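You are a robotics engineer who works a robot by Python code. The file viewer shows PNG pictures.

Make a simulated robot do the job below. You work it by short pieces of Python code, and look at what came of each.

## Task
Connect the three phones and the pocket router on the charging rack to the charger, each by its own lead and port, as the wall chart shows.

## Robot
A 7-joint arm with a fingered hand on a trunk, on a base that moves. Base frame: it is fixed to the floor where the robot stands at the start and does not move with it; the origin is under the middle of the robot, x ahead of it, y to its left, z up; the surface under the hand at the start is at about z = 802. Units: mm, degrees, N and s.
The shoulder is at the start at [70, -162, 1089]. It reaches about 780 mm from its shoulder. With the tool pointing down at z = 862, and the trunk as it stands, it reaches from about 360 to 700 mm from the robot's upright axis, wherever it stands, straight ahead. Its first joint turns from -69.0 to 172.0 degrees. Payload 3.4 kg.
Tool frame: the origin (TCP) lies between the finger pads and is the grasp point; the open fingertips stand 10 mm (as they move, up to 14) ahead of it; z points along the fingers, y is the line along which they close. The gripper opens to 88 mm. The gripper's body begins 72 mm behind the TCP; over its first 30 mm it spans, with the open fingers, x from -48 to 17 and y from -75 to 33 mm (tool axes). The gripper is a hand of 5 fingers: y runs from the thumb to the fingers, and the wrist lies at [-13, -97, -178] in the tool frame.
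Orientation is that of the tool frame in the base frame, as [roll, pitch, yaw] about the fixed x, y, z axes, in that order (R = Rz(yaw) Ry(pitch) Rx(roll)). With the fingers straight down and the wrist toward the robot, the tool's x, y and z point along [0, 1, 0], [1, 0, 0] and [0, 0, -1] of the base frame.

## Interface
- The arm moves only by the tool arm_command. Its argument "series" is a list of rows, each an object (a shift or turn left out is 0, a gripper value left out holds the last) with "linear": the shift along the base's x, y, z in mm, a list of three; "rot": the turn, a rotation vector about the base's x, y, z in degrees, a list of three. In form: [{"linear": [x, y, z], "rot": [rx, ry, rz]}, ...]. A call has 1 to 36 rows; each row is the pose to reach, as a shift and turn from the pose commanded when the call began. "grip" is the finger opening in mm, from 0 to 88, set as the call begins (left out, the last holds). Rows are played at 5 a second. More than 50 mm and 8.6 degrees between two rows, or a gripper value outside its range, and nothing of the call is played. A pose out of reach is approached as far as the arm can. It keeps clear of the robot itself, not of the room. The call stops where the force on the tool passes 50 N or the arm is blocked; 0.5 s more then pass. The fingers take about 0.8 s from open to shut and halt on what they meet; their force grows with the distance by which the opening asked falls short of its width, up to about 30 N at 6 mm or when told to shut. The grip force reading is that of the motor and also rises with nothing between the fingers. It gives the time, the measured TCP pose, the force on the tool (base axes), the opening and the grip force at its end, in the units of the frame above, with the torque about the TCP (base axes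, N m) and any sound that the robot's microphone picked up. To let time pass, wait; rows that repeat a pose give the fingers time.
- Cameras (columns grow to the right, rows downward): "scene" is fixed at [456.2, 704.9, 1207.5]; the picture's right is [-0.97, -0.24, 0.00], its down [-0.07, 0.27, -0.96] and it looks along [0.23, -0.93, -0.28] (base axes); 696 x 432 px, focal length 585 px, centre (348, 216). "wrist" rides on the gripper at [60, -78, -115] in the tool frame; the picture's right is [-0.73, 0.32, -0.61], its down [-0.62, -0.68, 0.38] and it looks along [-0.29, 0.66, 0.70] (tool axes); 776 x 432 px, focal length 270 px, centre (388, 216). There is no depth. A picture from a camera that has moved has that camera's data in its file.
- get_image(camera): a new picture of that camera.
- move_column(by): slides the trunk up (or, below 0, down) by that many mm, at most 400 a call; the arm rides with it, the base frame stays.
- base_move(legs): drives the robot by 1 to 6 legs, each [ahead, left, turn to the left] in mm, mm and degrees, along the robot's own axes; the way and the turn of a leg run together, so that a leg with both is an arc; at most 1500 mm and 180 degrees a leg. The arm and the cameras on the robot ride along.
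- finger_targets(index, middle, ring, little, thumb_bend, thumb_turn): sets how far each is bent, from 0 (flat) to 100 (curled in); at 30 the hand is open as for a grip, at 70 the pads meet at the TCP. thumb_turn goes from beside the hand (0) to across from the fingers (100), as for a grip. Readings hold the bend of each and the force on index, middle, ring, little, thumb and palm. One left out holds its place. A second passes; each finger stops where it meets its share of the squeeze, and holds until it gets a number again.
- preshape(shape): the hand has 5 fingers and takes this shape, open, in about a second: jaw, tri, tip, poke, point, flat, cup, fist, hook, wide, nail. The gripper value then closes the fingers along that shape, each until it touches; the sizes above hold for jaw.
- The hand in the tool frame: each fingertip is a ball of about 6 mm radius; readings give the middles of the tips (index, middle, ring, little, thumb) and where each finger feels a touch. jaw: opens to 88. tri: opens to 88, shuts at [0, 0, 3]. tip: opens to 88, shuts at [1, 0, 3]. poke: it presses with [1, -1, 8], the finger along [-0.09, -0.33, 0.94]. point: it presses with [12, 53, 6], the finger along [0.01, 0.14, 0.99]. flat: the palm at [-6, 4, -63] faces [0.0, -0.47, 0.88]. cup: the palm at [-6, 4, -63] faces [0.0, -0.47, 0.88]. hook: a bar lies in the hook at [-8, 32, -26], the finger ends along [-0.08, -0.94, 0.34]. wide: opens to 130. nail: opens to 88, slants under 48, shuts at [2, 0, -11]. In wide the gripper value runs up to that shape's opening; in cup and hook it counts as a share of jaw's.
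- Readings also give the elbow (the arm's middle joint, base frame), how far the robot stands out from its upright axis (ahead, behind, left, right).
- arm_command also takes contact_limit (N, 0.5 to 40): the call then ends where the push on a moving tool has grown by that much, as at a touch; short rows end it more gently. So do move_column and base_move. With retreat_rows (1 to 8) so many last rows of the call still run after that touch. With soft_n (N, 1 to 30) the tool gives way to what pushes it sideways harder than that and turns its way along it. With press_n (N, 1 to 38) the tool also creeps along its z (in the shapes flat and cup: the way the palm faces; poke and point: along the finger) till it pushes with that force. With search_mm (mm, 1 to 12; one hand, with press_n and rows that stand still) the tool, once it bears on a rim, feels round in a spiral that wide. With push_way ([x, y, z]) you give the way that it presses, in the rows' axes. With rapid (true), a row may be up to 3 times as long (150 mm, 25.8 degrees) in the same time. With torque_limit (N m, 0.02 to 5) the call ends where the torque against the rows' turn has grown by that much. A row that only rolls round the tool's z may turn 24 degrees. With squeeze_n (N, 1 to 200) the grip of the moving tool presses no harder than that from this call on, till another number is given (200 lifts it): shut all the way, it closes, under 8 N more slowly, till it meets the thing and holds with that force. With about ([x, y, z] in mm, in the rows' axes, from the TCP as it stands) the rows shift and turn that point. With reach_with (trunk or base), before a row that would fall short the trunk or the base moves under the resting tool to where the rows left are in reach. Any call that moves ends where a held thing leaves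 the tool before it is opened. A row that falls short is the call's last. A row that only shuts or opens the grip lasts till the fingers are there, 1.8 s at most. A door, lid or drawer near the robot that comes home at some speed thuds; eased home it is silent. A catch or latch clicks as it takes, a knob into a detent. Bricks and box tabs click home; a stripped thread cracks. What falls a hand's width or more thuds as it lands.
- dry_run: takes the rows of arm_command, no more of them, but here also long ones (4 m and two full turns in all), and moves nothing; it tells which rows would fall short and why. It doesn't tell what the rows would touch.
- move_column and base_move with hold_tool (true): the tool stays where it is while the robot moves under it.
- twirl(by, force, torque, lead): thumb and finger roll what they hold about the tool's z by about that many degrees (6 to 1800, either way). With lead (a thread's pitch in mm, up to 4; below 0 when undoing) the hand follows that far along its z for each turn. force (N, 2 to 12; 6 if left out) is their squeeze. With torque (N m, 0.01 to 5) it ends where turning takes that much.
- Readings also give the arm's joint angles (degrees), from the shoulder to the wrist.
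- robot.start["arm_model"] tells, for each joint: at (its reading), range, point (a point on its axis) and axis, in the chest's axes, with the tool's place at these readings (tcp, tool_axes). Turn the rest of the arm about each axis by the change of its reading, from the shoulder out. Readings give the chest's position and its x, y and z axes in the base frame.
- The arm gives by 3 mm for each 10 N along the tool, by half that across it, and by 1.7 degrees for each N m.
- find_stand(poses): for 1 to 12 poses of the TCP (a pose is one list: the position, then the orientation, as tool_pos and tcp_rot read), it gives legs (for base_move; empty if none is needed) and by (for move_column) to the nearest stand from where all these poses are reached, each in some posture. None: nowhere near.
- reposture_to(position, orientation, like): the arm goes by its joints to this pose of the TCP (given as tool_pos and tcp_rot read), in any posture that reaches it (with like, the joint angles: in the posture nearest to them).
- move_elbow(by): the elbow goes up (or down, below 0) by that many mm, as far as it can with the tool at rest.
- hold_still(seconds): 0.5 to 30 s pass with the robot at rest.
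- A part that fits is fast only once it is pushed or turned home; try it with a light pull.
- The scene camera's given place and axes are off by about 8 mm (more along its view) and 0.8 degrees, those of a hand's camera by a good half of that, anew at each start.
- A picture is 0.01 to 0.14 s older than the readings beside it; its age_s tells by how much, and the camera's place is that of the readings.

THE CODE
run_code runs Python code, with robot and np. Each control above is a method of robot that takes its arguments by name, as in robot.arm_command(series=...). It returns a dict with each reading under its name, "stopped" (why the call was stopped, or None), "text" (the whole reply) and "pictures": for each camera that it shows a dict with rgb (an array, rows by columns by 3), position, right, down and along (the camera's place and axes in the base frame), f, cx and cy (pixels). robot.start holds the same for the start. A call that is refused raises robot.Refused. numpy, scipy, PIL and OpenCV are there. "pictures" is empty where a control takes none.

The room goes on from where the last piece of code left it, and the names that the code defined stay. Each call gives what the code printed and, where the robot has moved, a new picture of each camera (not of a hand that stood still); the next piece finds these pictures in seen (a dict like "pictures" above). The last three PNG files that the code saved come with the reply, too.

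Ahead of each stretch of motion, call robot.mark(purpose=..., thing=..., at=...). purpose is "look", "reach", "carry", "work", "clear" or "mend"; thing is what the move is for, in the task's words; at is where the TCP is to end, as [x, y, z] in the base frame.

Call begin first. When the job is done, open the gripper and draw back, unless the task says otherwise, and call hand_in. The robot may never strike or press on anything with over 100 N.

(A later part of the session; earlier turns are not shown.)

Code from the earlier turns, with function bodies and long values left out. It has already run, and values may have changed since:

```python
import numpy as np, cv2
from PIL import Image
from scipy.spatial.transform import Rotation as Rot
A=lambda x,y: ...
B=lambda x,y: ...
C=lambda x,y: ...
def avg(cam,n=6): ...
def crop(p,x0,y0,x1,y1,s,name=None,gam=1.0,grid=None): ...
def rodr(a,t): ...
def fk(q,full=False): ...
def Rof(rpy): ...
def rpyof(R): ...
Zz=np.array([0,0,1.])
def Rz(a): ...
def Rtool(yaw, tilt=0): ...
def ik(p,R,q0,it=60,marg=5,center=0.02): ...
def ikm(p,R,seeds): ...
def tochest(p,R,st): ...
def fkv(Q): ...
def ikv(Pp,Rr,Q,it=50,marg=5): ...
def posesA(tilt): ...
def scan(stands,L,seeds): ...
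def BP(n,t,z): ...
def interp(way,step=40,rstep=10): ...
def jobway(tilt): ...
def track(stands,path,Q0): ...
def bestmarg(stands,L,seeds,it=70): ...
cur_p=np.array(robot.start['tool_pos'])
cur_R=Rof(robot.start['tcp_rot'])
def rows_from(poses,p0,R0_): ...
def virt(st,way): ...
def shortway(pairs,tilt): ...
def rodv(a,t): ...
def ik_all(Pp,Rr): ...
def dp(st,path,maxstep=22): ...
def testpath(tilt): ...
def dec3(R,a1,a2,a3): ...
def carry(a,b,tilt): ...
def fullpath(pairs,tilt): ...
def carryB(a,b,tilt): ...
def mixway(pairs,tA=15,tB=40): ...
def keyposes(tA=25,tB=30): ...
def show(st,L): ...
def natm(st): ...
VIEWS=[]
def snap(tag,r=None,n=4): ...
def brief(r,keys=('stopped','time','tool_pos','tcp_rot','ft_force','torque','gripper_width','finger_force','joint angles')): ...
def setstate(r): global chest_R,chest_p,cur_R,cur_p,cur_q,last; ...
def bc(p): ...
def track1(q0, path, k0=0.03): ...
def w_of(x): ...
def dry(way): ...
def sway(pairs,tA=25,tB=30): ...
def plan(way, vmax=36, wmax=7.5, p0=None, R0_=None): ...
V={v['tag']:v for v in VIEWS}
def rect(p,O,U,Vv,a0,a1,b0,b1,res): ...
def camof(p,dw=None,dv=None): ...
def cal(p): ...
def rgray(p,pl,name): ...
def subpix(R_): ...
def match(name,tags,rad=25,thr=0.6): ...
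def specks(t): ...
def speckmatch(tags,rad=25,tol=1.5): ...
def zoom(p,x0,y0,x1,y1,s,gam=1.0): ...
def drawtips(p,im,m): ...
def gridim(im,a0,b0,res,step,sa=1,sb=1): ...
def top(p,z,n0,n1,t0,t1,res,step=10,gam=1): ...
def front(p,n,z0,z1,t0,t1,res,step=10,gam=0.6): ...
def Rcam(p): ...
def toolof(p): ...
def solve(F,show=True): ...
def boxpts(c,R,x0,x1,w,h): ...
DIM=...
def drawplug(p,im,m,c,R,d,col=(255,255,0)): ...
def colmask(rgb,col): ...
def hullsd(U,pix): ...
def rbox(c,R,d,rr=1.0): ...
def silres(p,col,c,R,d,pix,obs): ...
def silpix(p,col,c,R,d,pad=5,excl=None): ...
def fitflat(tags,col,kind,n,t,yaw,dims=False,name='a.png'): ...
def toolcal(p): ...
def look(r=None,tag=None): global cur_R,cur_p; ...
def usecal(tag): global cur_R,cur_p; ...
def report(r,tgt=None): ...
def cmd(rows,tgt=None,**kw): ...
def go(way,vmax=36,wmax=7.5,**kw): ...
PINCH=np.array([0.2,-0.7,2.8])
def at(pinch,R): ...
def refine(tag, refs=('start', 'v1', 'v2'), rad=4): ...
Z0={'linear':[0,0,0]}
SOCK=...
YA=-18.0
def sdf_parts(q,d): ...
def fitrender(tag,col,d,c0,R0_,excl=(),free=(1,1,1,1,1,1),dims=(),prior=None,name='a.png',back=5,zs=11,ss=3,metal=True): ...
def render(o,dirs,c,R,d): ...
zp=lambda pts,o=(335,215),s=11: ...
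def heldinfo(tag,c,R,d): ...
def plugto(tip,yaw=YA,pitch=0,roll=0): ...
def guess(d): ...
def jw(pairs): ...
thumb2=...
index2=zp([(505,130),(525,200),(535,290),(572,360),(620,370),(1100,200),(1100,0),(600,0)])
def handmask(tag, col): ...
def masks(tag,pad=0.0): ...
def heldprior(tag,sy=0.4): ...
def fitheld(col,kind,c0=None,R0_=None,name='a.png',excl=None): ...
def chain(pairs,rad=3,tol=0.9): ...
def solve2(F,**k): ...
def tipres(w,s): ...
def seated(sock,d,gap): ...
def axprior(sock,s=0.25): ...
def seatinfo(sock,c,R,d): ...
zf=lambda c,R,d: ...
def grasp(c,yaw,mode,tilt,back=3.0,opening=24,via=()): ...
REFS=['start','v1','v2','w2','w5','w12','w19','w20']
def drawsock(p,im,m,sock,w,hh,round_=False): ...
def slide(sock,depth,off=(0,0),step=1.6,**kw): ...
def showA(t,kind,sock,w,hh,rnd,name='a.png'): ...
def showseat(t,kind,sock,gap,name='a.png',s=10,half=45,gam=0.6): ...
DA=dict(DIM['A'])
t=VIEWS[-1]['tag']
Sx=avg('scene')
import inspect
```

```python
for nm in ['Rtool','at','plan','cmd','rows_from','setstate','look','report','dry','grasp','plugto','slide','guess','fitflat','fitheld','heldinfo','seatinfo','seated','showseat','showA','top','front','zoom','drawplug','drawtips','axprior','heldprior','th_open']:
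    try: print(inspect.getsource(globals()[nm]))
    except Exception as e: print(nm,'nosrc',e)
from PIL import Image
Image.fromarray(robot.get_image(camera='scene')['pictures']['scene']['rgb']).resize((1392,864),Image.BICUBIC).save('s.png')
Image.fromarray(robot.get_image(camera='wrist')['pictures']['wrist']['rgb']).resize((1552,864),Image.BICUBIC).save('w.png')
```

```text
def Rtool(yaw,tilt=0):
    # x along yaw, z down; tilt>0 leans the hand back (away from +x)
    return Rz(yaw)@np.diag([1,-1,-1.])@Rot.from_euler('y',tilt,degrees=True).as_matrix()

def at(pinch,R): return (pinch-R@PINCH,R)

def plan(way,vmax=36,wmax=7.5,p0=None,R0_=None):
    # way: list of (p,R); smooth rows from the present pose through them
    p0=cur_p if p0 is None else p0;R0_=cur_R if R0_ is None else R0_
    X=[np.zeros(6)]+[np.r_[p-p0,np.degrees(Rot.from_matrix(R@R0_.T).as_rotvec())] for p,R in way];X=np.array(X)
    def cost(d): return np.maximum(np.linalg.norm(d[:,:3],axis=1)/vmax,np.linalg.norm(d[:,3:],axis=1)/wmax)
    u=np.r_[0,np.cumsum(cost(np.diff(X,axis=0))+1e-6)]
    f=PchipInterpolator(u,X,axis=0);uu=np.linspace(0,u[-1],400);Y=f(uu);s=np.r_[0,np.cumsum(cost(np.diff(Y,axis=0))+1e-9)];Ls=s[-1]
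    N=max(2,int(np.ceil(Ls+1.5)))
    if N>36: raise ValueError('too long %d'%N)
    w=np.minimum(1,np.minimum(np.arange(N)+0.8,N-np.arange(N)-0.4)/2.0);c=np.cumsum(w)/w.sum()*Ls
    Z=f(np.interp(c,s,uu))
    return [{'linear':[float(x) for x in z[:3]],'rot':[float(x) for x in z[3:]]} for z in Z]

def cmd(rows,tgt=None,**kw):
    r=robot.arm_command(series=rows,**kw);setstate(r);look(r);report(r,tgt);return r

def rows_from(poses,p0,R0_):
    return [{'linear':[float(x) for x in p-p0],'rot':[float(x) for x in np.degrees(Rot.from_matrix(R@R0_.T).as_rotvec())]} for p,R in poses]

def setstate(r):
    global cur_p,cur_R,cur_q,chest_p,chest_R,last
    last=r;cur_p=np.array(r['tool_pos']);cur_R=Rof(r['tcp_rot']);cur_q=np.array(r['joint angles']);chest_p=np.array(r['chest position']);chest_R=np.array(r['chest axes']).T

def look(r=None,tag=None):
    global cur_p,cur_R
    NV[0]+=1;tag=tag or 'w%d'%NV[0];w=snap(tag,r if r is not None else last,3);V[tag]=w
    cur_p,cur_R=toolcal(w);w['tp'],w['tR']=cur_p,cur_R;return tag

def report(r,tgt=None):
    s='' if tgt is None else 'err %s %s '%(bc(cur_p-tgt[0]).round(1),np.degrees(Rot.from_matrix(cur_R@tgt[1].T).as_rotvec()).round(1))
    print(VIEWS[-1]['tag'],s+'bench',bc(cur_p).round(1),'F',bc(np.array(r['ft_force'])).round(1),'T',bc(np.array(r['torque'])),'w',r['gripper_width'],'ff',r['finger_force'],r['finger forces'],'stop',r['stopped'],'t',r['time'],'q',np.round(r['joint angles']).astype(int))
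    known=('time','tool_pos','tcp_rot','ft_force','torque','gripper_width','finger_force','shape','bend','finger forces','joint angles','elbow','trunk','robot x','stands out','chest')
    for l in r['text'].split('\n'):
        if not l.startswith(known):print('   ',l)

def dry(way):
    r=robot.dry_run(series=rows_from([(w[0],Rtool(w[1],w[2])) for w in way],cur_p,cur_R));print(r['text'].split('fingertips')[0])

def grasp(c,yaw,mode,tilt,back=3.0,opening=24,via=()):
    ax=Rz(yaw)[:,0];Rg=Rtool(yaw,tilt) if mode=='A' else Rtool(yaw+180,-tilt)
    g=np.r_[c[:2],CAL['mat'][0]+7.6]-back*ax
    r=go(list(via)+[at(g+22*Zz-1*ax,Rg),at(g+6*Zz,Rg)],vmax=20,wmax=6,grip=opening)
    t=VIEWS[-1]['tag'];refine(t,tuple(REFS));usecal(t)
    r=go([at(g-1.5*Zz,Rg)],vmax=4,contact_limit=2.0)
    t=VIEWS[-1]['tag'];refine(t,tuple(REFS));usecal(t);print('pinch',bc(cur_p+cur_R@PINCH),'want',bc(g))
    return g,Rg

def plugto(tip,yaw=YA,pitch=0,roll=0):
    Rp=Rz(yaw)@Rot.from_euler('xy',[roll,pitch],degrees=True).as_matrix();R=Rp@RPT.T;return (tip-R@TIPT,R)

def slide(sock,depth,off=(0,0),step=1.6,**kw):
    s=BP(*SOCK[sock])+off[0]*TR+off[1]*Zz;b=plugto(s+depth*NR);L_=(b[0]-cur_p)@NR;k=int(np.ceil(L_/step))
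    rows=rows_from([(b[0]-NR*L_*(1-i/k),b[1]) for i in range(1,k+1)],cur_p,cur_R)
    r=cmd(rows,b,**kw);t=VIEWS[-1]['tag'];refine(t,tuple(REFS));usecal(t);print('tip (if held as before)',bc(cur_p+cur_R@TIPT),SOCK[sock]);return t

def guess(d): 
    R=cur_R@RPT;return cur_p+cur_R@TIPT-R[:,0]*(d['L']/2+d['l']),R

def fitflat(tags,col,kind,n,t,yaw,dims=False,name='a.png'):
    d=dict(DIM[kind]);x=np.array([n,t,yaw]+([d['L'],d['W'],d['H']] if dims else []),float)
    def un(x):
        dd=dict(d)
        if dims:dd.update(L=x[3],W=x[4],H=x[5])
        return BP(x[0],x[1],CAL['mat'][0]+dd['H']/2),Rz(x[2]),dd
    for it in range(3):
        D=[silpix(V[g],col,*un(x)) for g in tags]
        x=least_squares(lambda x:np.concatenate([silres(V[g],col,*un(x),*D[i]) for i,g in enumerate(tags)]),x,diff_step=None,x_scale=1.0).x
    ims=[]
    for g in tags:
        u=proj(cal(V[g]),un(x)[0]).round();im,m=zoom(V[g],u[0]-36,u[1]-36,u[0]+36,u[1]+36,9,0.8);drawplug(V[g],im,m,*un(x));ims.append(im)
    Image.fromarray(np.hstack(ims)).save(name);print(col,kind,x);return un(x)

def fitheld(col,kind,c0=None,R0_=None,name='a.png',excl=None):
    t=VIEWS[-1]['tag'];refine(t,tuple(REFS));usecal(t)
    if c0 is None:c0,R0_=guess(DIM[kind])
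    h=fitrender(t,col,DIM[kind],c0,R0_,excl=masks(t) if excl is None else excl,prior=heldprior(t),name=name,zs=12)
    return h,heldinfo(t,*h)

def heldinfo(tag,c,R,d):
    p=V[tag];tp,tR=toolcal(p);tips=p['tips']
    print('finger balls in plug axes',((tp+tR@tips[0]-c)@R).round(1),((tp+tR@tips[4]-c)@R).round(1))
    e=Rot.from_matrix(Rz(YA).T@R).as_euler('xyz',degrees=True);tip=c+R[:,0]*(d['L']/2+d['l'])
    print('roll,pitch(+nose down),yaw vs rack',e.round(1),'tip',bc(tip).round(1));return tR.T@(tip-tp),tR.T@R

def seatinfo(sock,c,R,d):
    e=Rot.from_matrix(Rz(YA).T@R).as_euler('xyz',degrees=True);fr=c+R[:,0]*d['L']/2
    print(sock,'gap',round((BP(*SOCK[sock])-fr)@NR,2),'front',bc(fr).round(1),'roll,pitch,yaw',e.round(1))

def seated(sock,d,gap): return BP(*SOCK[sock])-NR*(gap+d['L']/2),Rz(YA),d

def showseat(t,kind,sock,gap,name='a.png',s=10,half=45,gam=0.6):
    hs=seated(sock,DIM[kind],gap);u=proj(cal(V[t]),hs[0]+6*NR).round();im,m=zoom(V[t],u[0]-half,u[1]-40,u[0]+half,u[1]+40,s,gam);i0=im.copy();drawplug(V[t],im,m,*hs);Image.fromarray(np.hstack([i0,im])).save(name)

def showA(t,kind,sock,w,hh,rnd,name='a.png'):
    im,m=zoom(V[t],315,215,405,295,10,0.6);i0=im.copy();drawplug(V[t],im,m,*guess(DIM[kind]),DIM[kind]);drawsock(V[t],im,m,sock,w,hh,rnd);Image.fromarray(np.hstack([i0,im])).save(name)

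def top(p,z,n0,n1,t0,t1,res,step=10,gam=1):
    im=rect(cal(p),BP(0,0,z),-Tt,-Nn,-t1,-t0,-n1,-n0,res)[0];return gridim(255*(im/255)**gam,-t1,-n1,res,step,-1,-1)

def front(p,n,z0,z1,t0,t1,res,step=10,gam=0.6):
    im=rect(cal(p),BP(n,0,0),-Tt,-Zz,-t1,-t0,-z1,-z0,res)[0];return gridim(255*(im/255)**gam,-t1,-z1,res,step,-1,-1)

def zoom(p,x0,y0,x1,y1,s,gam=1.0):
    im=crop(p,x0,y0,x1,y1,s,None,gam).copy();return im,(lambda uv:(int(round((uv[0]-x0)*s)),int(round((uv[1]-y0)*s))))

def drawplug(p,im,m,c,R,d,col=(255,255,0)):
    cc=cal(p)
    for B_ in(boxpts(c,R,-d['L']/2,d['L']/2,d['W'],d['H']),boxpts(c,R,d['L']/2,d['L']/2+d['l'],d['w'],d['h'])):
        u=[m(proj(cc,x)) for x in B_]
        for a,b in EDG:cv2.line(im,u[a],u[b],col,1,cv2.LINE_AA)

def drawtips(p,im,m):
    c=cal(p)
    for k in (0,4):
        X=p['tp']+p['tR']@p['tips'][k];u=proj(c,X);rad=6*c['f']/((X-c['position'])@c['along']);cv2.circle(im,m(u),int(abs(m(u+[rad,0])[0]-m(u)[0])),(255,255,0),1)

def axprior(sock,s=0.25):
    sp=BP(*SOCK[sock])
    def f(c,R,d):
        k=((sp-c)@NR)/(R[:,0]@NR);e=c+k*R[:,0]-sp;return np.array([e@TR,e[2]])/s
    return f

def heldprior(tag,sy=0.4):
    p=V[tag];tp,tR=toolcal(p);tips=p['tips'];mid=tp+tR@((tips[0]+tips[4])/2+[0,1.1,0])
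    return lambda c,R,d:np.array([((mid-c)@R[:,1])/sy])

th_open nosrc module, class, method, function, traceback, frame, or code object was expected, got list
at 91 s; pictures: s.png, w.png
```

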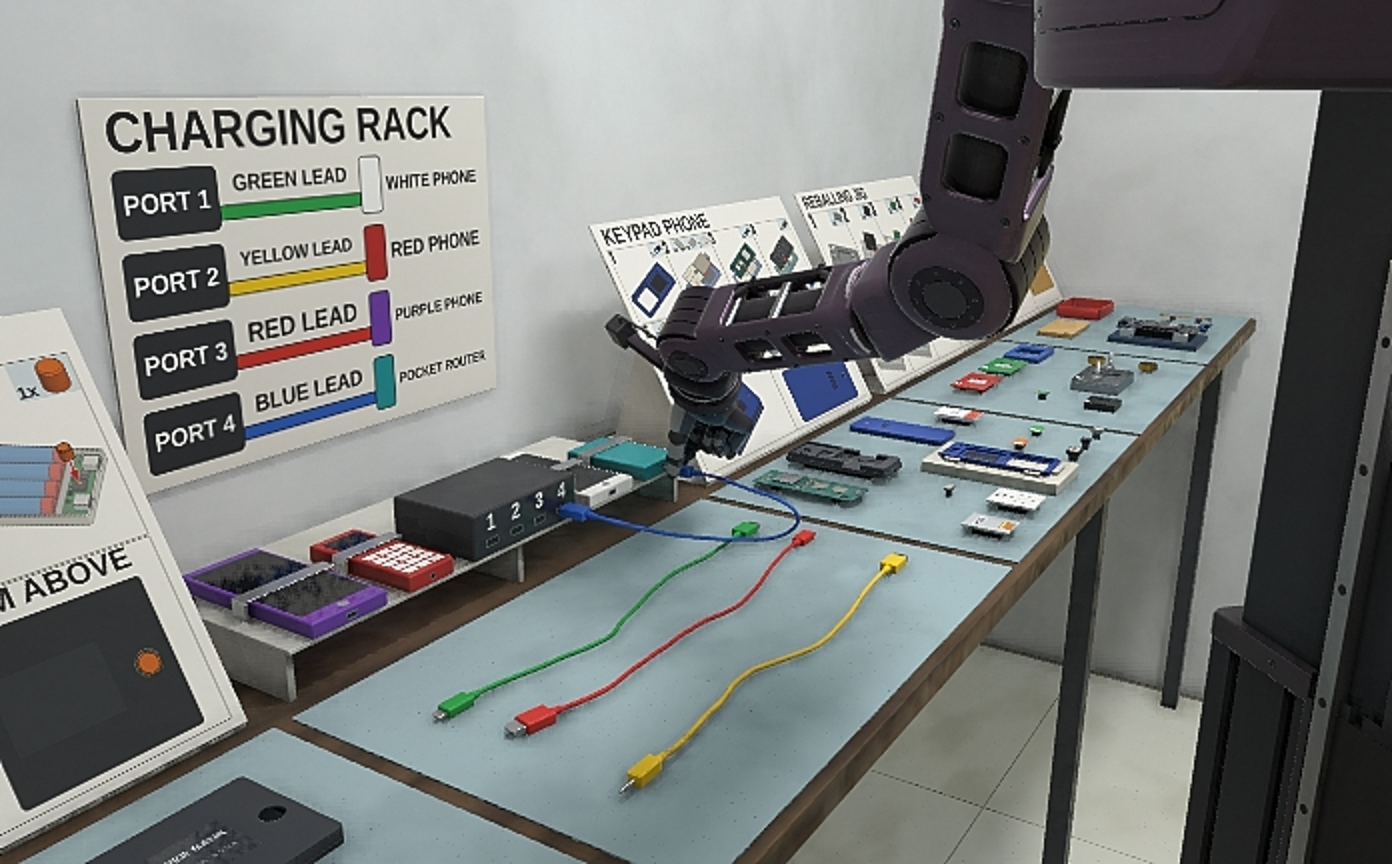

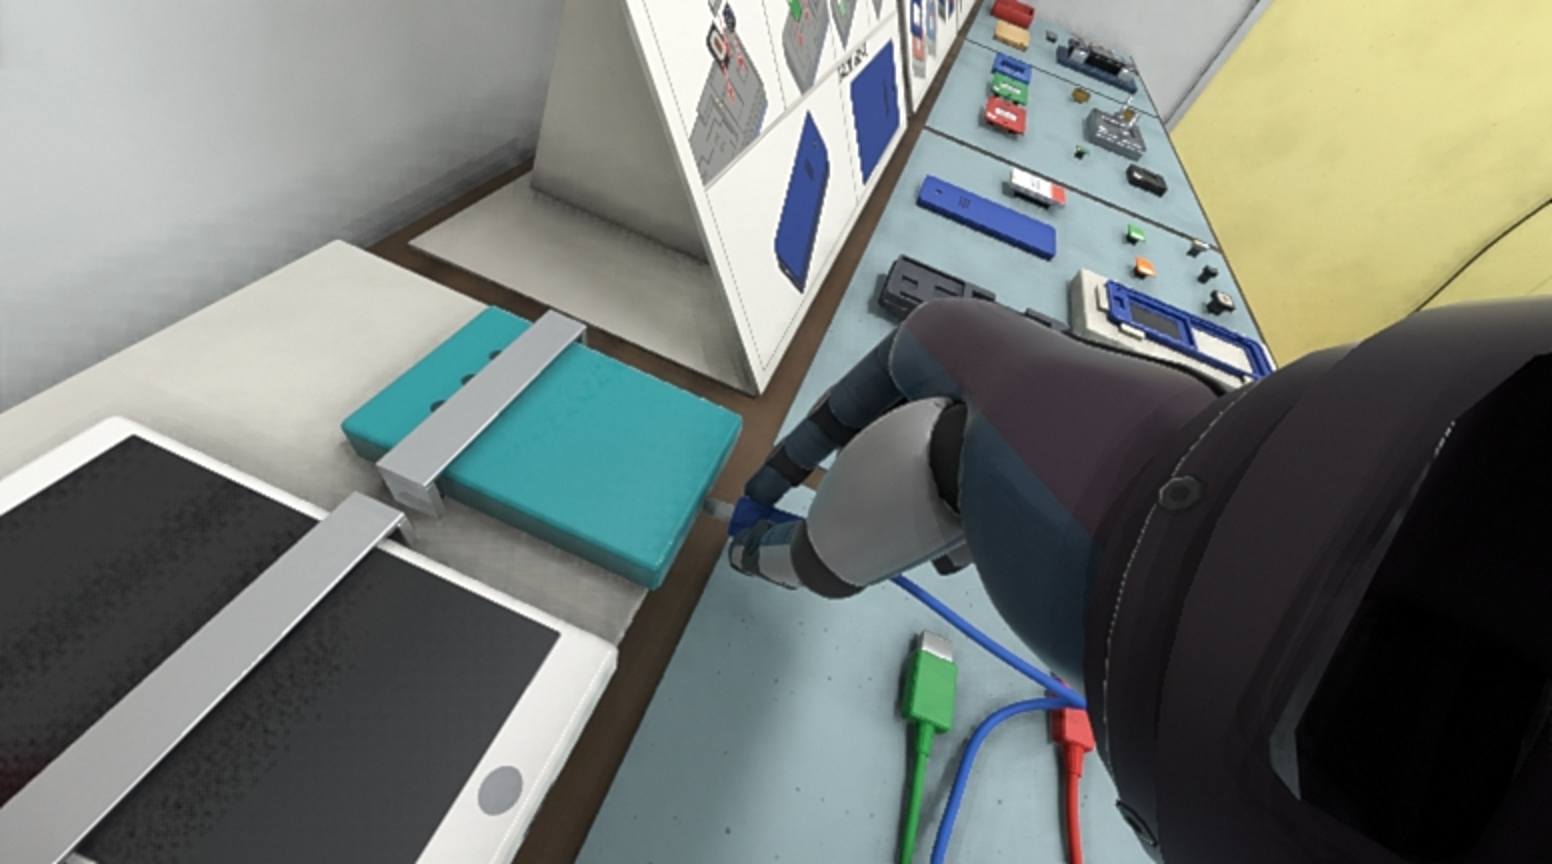

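```python
print(V['w20'].keys())
for k in ['w%d'%i for i in range(1,33)]:
    p=V[k]
    e=Rot.from_matrix(p['tR']).as_euler('xyz',degrees=True)
    print(k,bc(p['tp']).round(1),e.round(0),'idx',np.round(p['tips'][0],1),'mid',np.round(p['tips'][1],1),'th',np.round(p['tips'][4],1))
print(last['text'])
```

```text
dict_keys(['position', 'right', 'down', 'along', 'f', 'cx', 'cy', 'age_s', 'rgb', 'tag', 'tp', 'tR', 'tips'])
w1 [ 780.1 -101.8  820.8] [180.  30.  71.] idx [ 0.1 21.2  3.5] mid [ -7.6  -2.9 -40.8] th [ -0.7 -22.5   2.6]
w2 [ 781.1 -101.2  812.9] [-180.   30.   71.] idx [ 0.1 21.2  3.5] mid [ -7.6  -2.9 -40.8] th [ -0.7 -22.5   2.6]
w3 [ 780.9 -101.9  813.8] [-180.   30.   71.] idx [ 0.  13.2  3.8] mid [ -7.6  -2.9 -40.8] th [ -0.3 -12.6   3.1]
w4 [ 780.7 -100.4  813.1] [-180.   30.   71.] idx [-0.7 11.1  3.5] mid [ -6.8  -2.7 -43.8] th [ -0.1 -10.4   1.7]
w5 [763.7  59.6 859.6] [180.  30. 162.] idx [ 0.9 12.7  3.1] mid [ -6.4  -2.3 -49.7] th [  2.1 -11.6   2.3]
w6 [804.2  59.  859.6] [-180.   29.  169.] idx [ 0.2 10.6  3.2] mid [ -6.4  -2.3 -49.7] th [-2.2 -9.7  2. ]
w7 [804.1  59.9 859. ] [-180.   29.  169.] idx [ 0.2 10.6  3.2] mid [ -6.4  -2.3 -49.7] th [  2.2 -10.5   2.1]
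w8 [804.1  58.9 859.5] [-180.   29.  169.] idx [ 0.2 10.6  3.2] mid [ -6.4  -2.3 -49.7] th [  0.7 -10.8   2.2]
w9 [809.1  59.  860.2] [177.  29. 165.] idx [ 0.6 10.7  3.4] mid [ -6.4  -2.3 -49.7] th [  1.2 -11.7   2.1]
w10 [805.4  60.7 861.5] [177.  29. 165.] idx [ 0.  12.5  3.3] mid [ -6.6  -1.8 -51.4] th [ -0.6 -11.3   1.8]
w11 [804.8  58.9 862.1] [177.  29. 165.] idx [ 0.9 10.4  2.5] mid [ -6.9  -2.6 -50.1] th [ -0.6 -11.3   1.8]
w12 [808.8  58.7 857.6] [178.  30. 163.] idx [ 0.9 10.4  2.5] mid [ -6.9  -2.6 -50.1] th [  0.9 -10.3   2. ]
w13 [817.4  58.  858.6] [178.  30. 165.] idx [ 0.2 14.4  3.6] mid [ -7.3  -2.1 -48.6] th [ 4.5 -6.9  0.6]
w14 [815.4  52.8 859.5] [178.  30. 165.] idx [ 0.7 13.3  2.2] mid [ -7.3  -2.1 -48.6] th [ 0.2 -6.7  2.5]
w15 [817.4  54.1 859.1] [178.  29. 165.] idx [ 1.7 13.7  1.1] mid [ -7.3  -2.1 -48.6] th [-1.3 -9.   1.5]
w16 [818.8  55.5 859.1] [178.  29. 165.] idx [ 0.6 12.6  2.1] mid [ -7.3  -2.1 -48.6] th [ 0.1 -9.3  2.1]
w17 [817.8  55.4 859.1] [178.  30. 165.] idx [ 0.6 12.6  2.1] mid [ -7.3  -2.1 -48.6] th [-0.5 -9.2  1.9]
w18 [816.8  55.7 859.2] [178.  30. 165.] idx [ 0.6 12.6  2.1] mid [ -7.3  -2.1 -48.6] th [-0.5 -9.2  1.9]
w19 [795.1  55.4 900.6] [178.  30. 158.] idx [-0.1 20.1  3.4] mid [ -6.9  -2.7 -40.3] th [  0.  -20.9   2.5]
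w20 [788.5 294.7 852.8] [-180.  -25.   22.] idx [-0.1 20.1  3.4] mid [ -6.9  -2.7 -40.3] th [  0.  -20.9   2.5]
w21 [798.8 303.1 819.5] [-180.  -25.   22.] idx [-0.3 16.3  2.6] mid [ -6.9  -3.2 -38.8] th [ -0.5 -19.    2.6]
w22 [798.5 303.5 813.5] [180. -25.  23.] idx [-0.3 16.3  2.6] mid [ -6.9  -3.2 -38.8] th [ -0.3 -19.3   1.7]
w23 [798.5 303.6 813.3] [180. -25.  23.] idx [1.4 7.6 2.9] mid [ -7.6  -1.6 -45.3] th [ -0.1 -11.8   2.2]
w24 [ 767.1 -100.1  856.9] [180. -25. -18.] idx [0.9 8.8 2.8] mid [ -7.2  -1.6 -48.8] th [  0.5 -10.8   1.8]
w25 [802.1 -98.8 856.4] [180. -25. -18.] idx [0.8 7.7 3.2] mid [ -6.8  -1.6 -47.5] th [  0.5 -10.8   1.8]
w26 [809.4 -99.2 855.4] [180. -25. -18.] idx [2.3 8.  4.1] mid [ -7.6  -1.9 -48.7] th [ -0.3 -10.8   1.6]
w27 [813.1 -98.9 856.3] [180. -25. -18.] idx [1.8 8.  2.3] mid [ -7.6  -1.9 -48.7] th [-0.4 -8.6  2.5]
w28 [823.2 -98.6 857.3] [180. -25. -18.] idx [1.  9.2 3.3] mid [ -7.6  -1.9 -48.7] th [-9.6 -5.8 -0.2]
w29 [820.8 -98.4 857.9] [180. -25. -18.] idx [1.  9.2 3.3] mid [ -7.6  -1.9 -48.7] th [-6.9 -5.8  0.1]
w30 [818.2 -97.8 856.9] [180. -25. -18.] idx [1.  9.2 3.3] mid [ -6.4  -1.6 -45.6] th [ -0.4 -10.2   1.4]
w31 [813.6 -98.5 856.8] [180. -25. -18.] idx [1.4 8.1 3.4] mid [ -7.1  -1.5 -48.8] th [-7.  -9.   1.6]
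w32 [813.7 -98.5 857. ] [180. -25. -18.] idx [1.  8.6 4.2] mid [ -6.7  -1.5 -46.3] th [ -4.5 -12.    2.3]
time: 90.9
tool_pos: [743.5, -341.9, 856.1]
tcp_rot: [179.9, -25.2, -17.9]
ft_force: [-0.1, -0.2, -0.5]
mean force: [-0.09, 0.32, -0.25]
torque: [0.03, 0.02, -0.02]
gripper_width: 4.9
finger_force: 2.9
shape: tip
bend: [67.0, 98.0, 99.0, 100.0, 67.0, 100.0]
finger forces: [3.7, 0.1, 0.0, 0.0, 3.7, 0.0]
fingertips: [[1.0, 8.6, 4.2], [-6.7, -1.5, -46.3], [-21.5, -5.0, -52.0], [-30.5, -5.7, -56.8], [-4.5, -12.0, 2.3]]
touch: [[0.2, 4.0, 4.1], -, -, -, [-3.7, -7.0, 2.9]]
joint angles: [-16.3, 27.6, 46.9, 64.5, -11.0, -53.2, 108.7]
elbow: [478.5, -94.2, 1101.2]
joints allow a turn about the tool's z of: [70.0, -110.0]
trunk travel left (down, up): [-846.0, 94.0]
robot x, y, heading: [319.4, 188.9, 26.8]
stands out: [261.0, 261.0, 261.0, 685.0]
chest position: [321.1, 185.0, 1361.2]
chest axes: [[0.8935, 0.4491, 0.0006], [-0.4491, 0.8935, 0.0024], [0.0005, -0.0024, 1.0]]
at 91 s; pictures: none, as the robot has not moved
```

```python
ims=[]
for k in ['w5','w12','w19']:
    ims.append(front(V[k],831.6,838,872,-40,170,7,10,0.5))
Image.fromarray(np.vstack(ims).astype(np.uint8)).save('a.png')
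ims=[]
for k in ['w1','w2','w4']:
    ims.append(front(V[k],831,836,868,-140,70,7,10,0.5))
Image.fromarray(np.vstack(ims).astype(np.uint8)).save('b.png')
Image.fromarray(np.clip(V['w19']['rgb'],0,255).astype(np.uint8)).resize((1552,864),Image.BICUBIC).save('c.png')
```

```text
at 91 s; pictures: a.png, b.png, c.png
```

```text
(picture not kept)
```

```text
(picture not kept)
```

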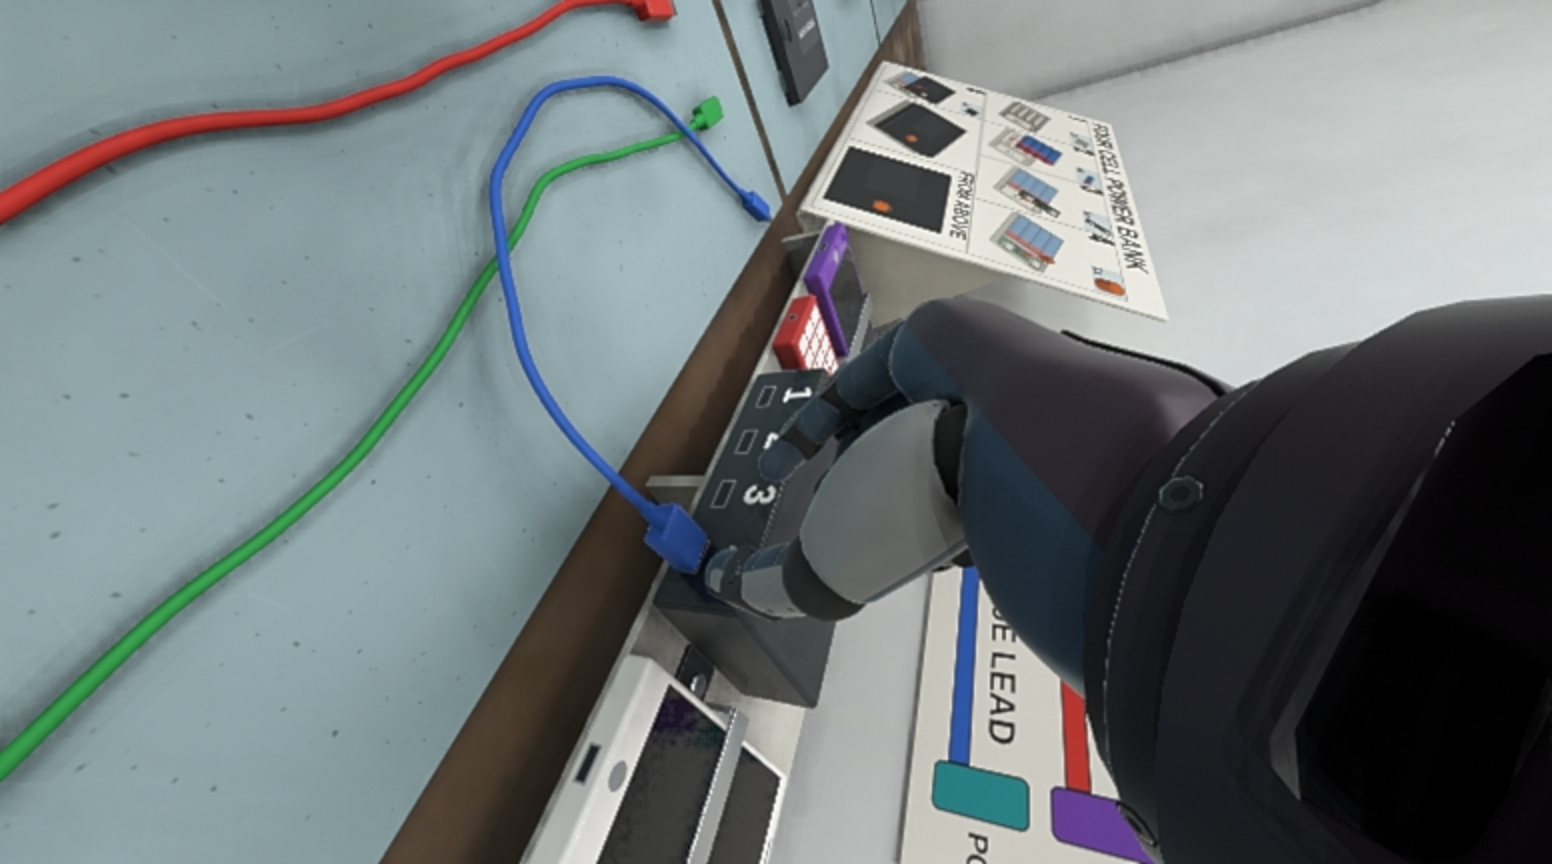

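```python
ims=[]
for k in ['w5','w12','w19']:
    ims.append(front(V[k],831.6,838,872,-40,170,1/7,10,0.5))
Image.fromarray(np.vstack(ims).astype(np.uint8)).save('a.png')
ims=[]
for k in ['w1','w2','w4']:
    ims.append(front(V[k],831,836,868,-140,70,1/7,10,0.5))
Image.fromarray(np.vstack(ims).astype(np.uint8)).save('b.png')
ims=[]
for k in ['w25','w26','w27','w28','w29','w30','w31','w32']:
    ims.append(zoom(V[k],325,225,415,300,5,0.6)[0])
Image.fromarray(np.vstack([np.hstack(ims[:4]),np.hstack(ims[4:])]).astype(np.uint8)).save('c.png')
```

```text
at 91 s; pictures: a.png, b.png, c.png
```

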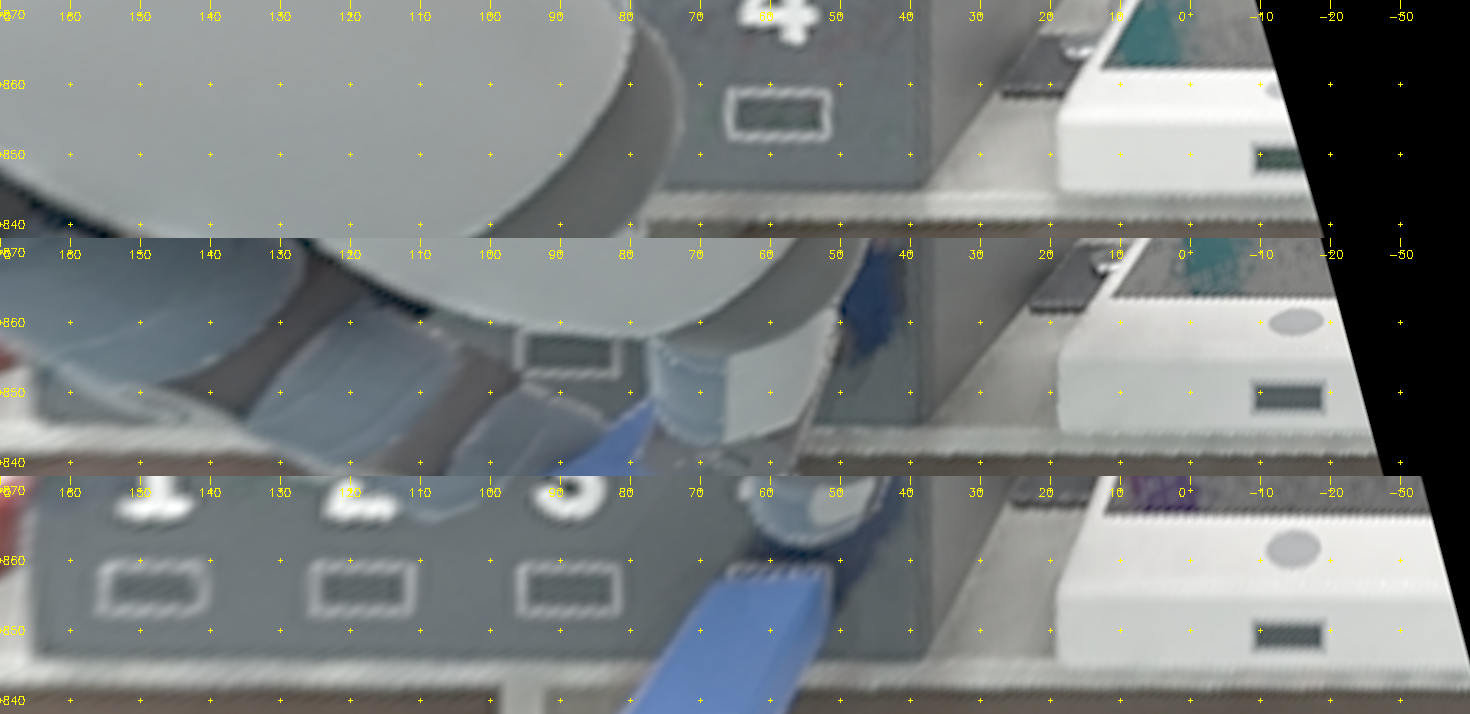

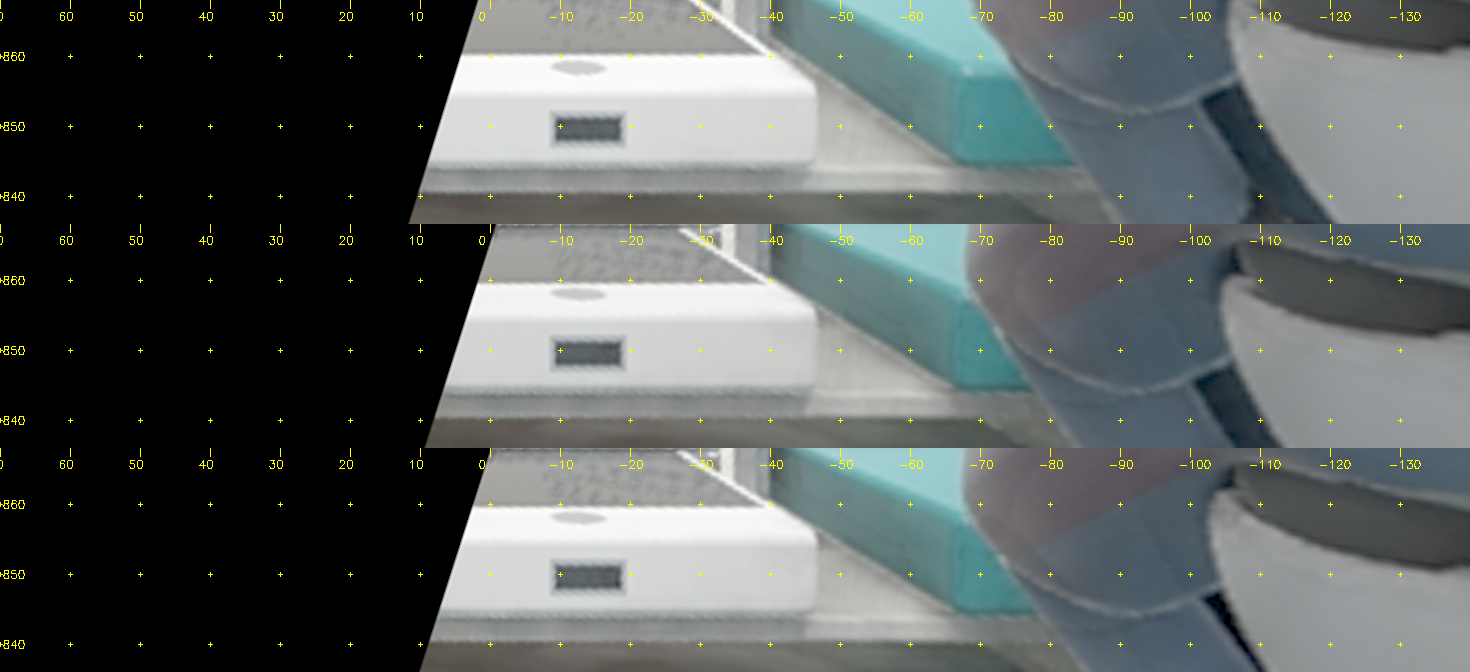

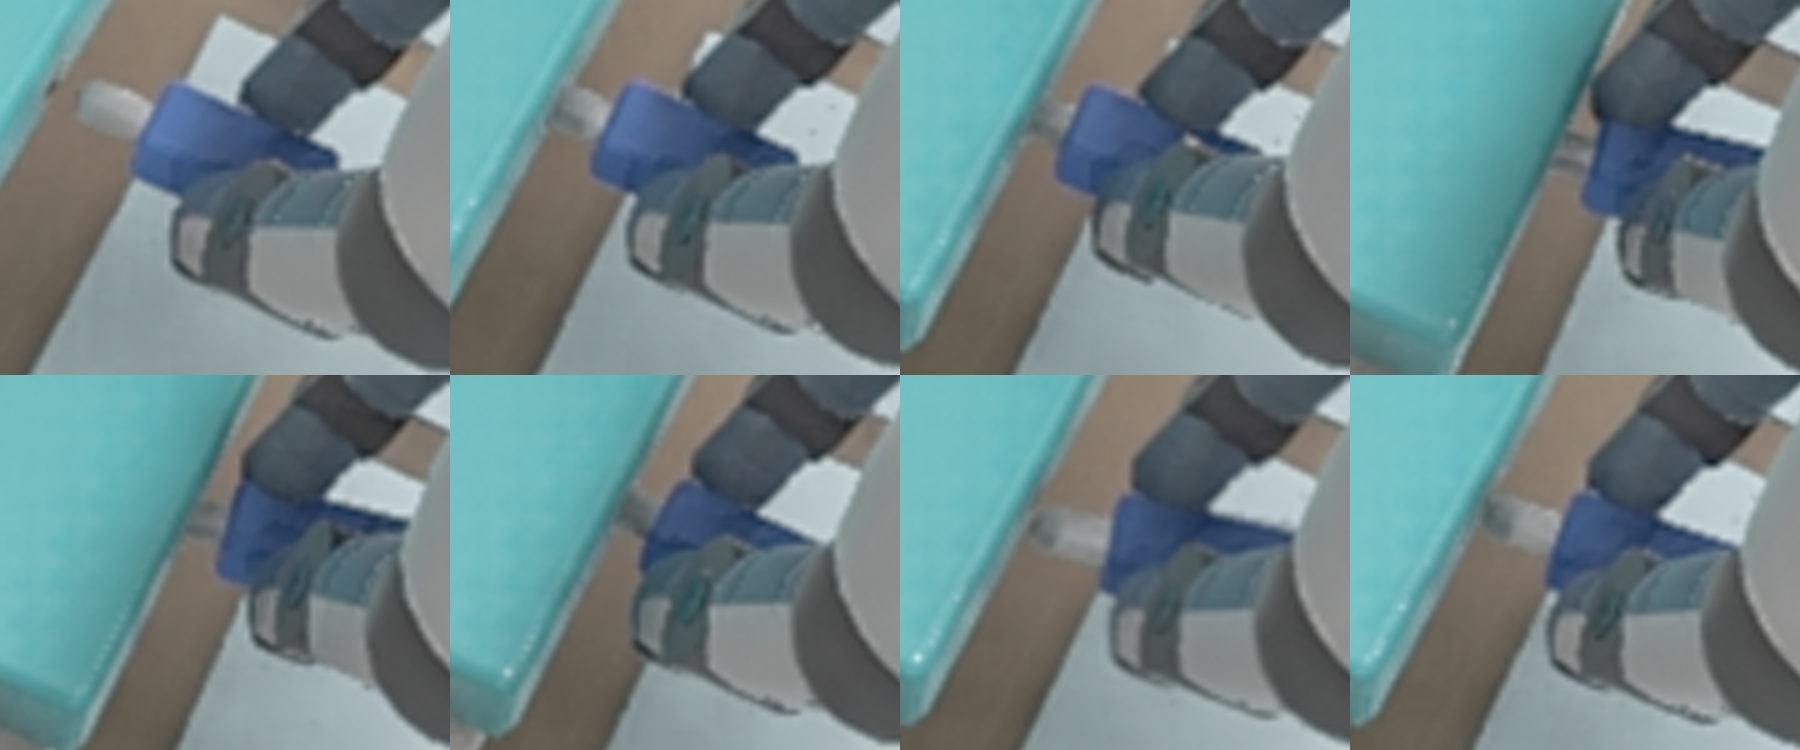

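```python
pin=cur_p+cur_R@PINCH;print('pinch',bc(pin))
Rg=Rtool(YA,28)
g=BP(805,-95,811.0)
robot.mark(purpose='mend',thing='blue lead, barrel plug',at=[float(x) for x in at(g,Rg)[0]])
r=go([at(BP(808,-98,848),Rtool(YA,25.5)),at(g+5*Zz,Rg)],vmax=14,wmax=4)
r=go([at(g-2.5*Zz,Rg)],vmax=4,contact_limit=1.5)
t=VIEWS[-1]['tag'];refine(t,tuple(REFS));usecal(t);print('pinch',bc(cur_p+cur_R@PINCH),V[t]['tips'][[0,4]])
Image.fromarray(zoom(V[t],300,200,480,340,7,0.7)[0].astype(np.uint8)).save('a.png')
```

```text
pinch [815.05 -97.79 854.51]
w33 err [-1.2 -1.2 -0.3] [ 0.2 -0.2  0. ] bench [802.3 -96.9 818.1] F [ 0.2  0.3 -0.3] T [ 0.02 -0.03  0.02] w 5.2 ff 3.0 [3.6, 0.0, 0.1, 0.0, 3.7, 0.0] stop None t 92.4 q [-14  26  47  55 -18 -42 115]
    fingertips: [[1.0, 8.6, 4.2], [-6.5, -1.8, -45.6], [-21.5, -5.0, -52.0], [-30.5, -5.7, -56.8], [-2.8, -12.6, 2.6]]
    touch: [[0.3, 4.1, 4.4], -, -, -, [-3.0, -6.3, 1.8]]
    joints allow a turn about the tool's z of: [60.0, -40.0]
w34 err [ 0.4 -0.7  2.6] [ 0.2 -0.1  0. ] bench [803.9 -96.4 813.5] F [ 0.2 -0.4 -0.1] T [ 0.01 -0.01 -0.04] w 5.1 ff 3.6 [3.7, 0.0, 0.0, 0.0, 3.8, 0.0] stop stopped in row 4: the force on the tool changed by as much as was asked; the commanded pose now lies on the row's line, as far along as the tool got t 93.7 q [-13  26  46  54 -18 -42 115]
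    fingertips: [[1.0, 8.6, 4.2], [-6.5, -1.8, -45.6], [-21.5, -5.0, -52.0], [-30.5, -5.7, -56.8], [-3.2, -10.5, 3.0]]
    touch: [[0.4, 4.1, 3.9], -, -, -, [-4.0, -6.0, 2.1]]
    joints allow a turn about the tool's z of: [60.0, -40.0]
    stopped in row 4: the force on the tool changed by as much as was asked; the commanded pose now lies on the row's line, as far along as the tool got
w34 125 specks [-0.04  1.71  1.36] [0.08 0.03 0.06]
pinch [805.36 -93.86 812.36] [[  1.    8.6   4.2]
 [ -3.2 -10.5   3. ]]
at 94 s; pictures: scene, wrist, a.png
```

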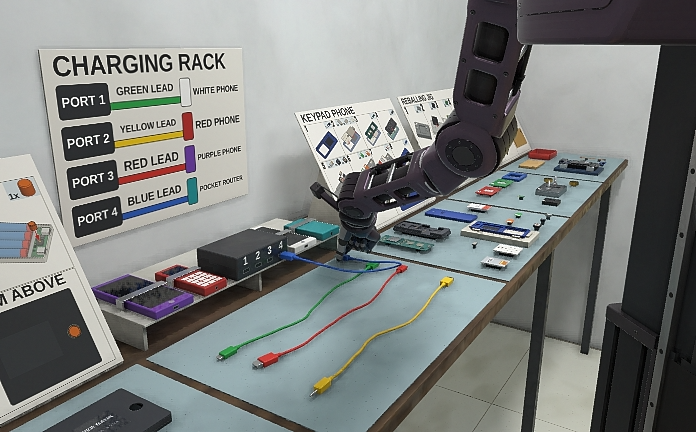

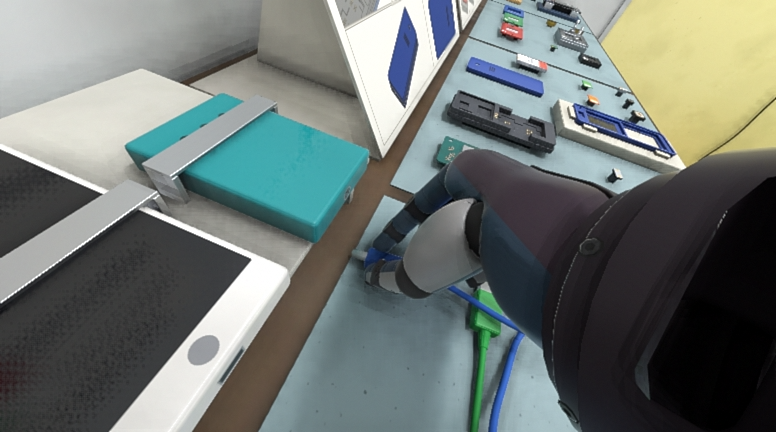

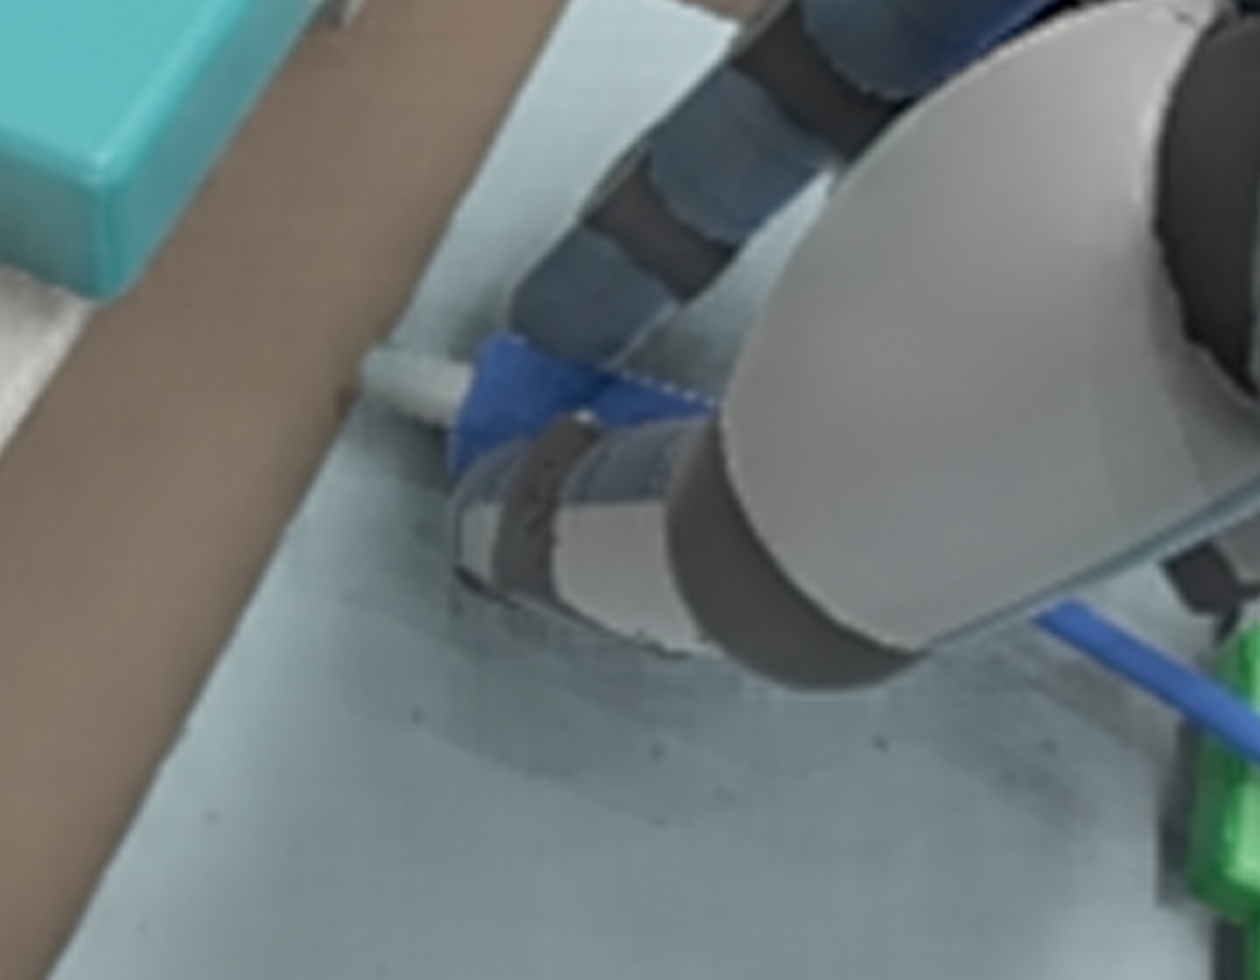

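```python
w=avg('wrist',12)
a=zoom(w,335,175,365,215,24,0.7)[0]
b=zoom(w,212,340,252,393,18,0.7)[0]
H=max(a.shape[0],b.shape[0])
pad=lambda x:np.pad(x,((0,H-x.shape[0]),(0,0),(0,0)))
Image.fromarray(np.hstack([pad(a),pad(b)]).astype(np.uint8)).save('a.png')
w2=dict(V['w34']);w2['rgb']=w['rgb']
Image.fromarray(front(w2,830.8,840,862,-125,5,1/11,5,0.6).astype(np.uint8)).save('b.png')
```

```text
at 94 s; pictures: a.png, b.png
```

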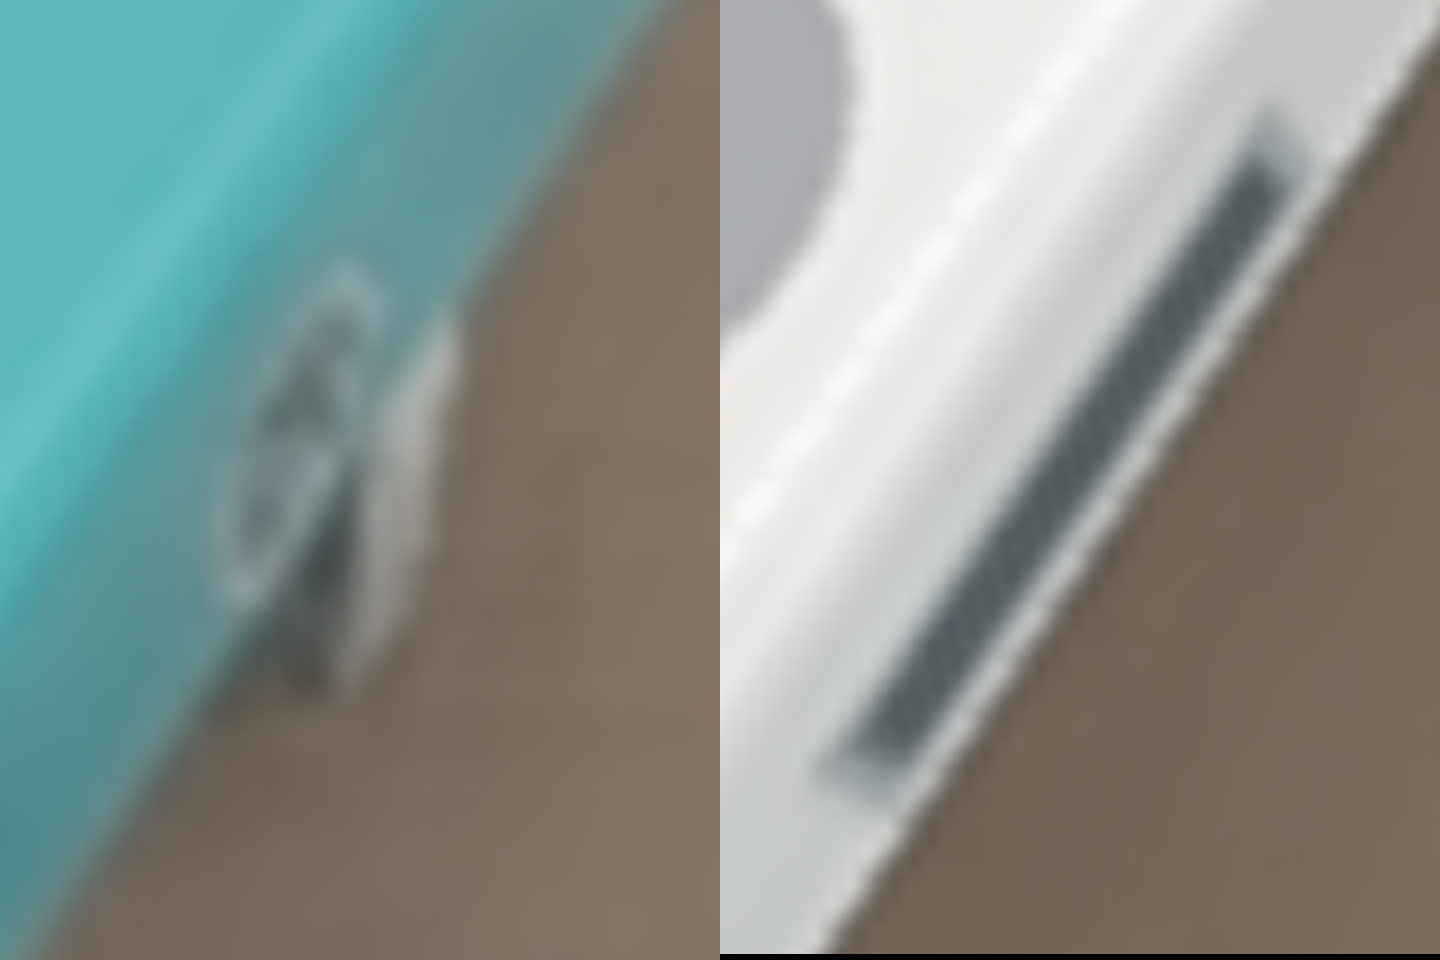

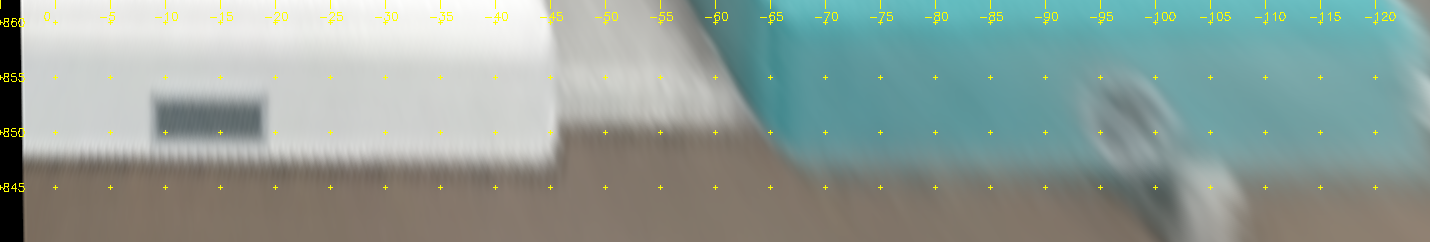

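```python
pin=cur_p+cur_R@PINCH
ax=Rz(YA+8)[:,0]
g=pin-13*ax;g[2]=809.6
robot.mark(purpose='mend',thing='blue lead, barrel plug',at=[float(x) for x in at(g,Rg)[0]])
Rg=Rtool(YA+4,28)
g1=g.copy();g1[2]=pin[2]
rows=[Z0]+plan([at(g1+3*ax,Rg),at(g,Rg)],vmax=5)
r=cmd(rows,at(g,Rg),grip=19,contact_limit=2.0)
t=VIEWS[-1]['tag'];refine(t,tuple(REFS));usecal(t);print('pinch',bc(cur_p+cur_R@PINCH),V[t]['tips'][[0,4]])
Image.fromarray(zoom(V[t],300,200,480,340,7,0.7)[0].astype(np.uint8)).save('a.png')
```

```text
w35 err [-0.6 -0.2  0.6] [-0.2  0.4 -0.6] bench [790.5 -96.7 812.6] F [0.5 0.5 0.3] T [-0.   -0.02  0.01] w 19.1 ff 0.1 [0.1, 0.0, 0.1, 0.0, 0.2, 0.0] stop stopped in row 6: the force on the tool changed by as much as was asked; the commanded pose now lies on the row's line, as far along as the tool got t 96.3 q [-16  24  46  57 -16 -40 113]
    fingertips: [[-0.3, 15.2, 2.9], [-7.8, -2.6, -40.2], [-21.0, -6.4, -47.0], [-31.1, -6.9, -51.4], [-0.3, -16.1, 2.1]]
    joints allow a turn about the tool's z of: [70.0, -70.0]
    stopped in row 6: the force on the tool changed by as much as was asked; the commanded pose now lies on the row's line, as far along as the tool got
w35 150 specks [ 0.65 -0.07  0.78] [-0.01 -0.    0.07]
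pinch [792.68 -95.97 811.01] [[ -0.3  15.2   2.9]
 [ -0.3 -16.1   2.1]]
at 96 s; pictures: scene, wrist, a.png
```

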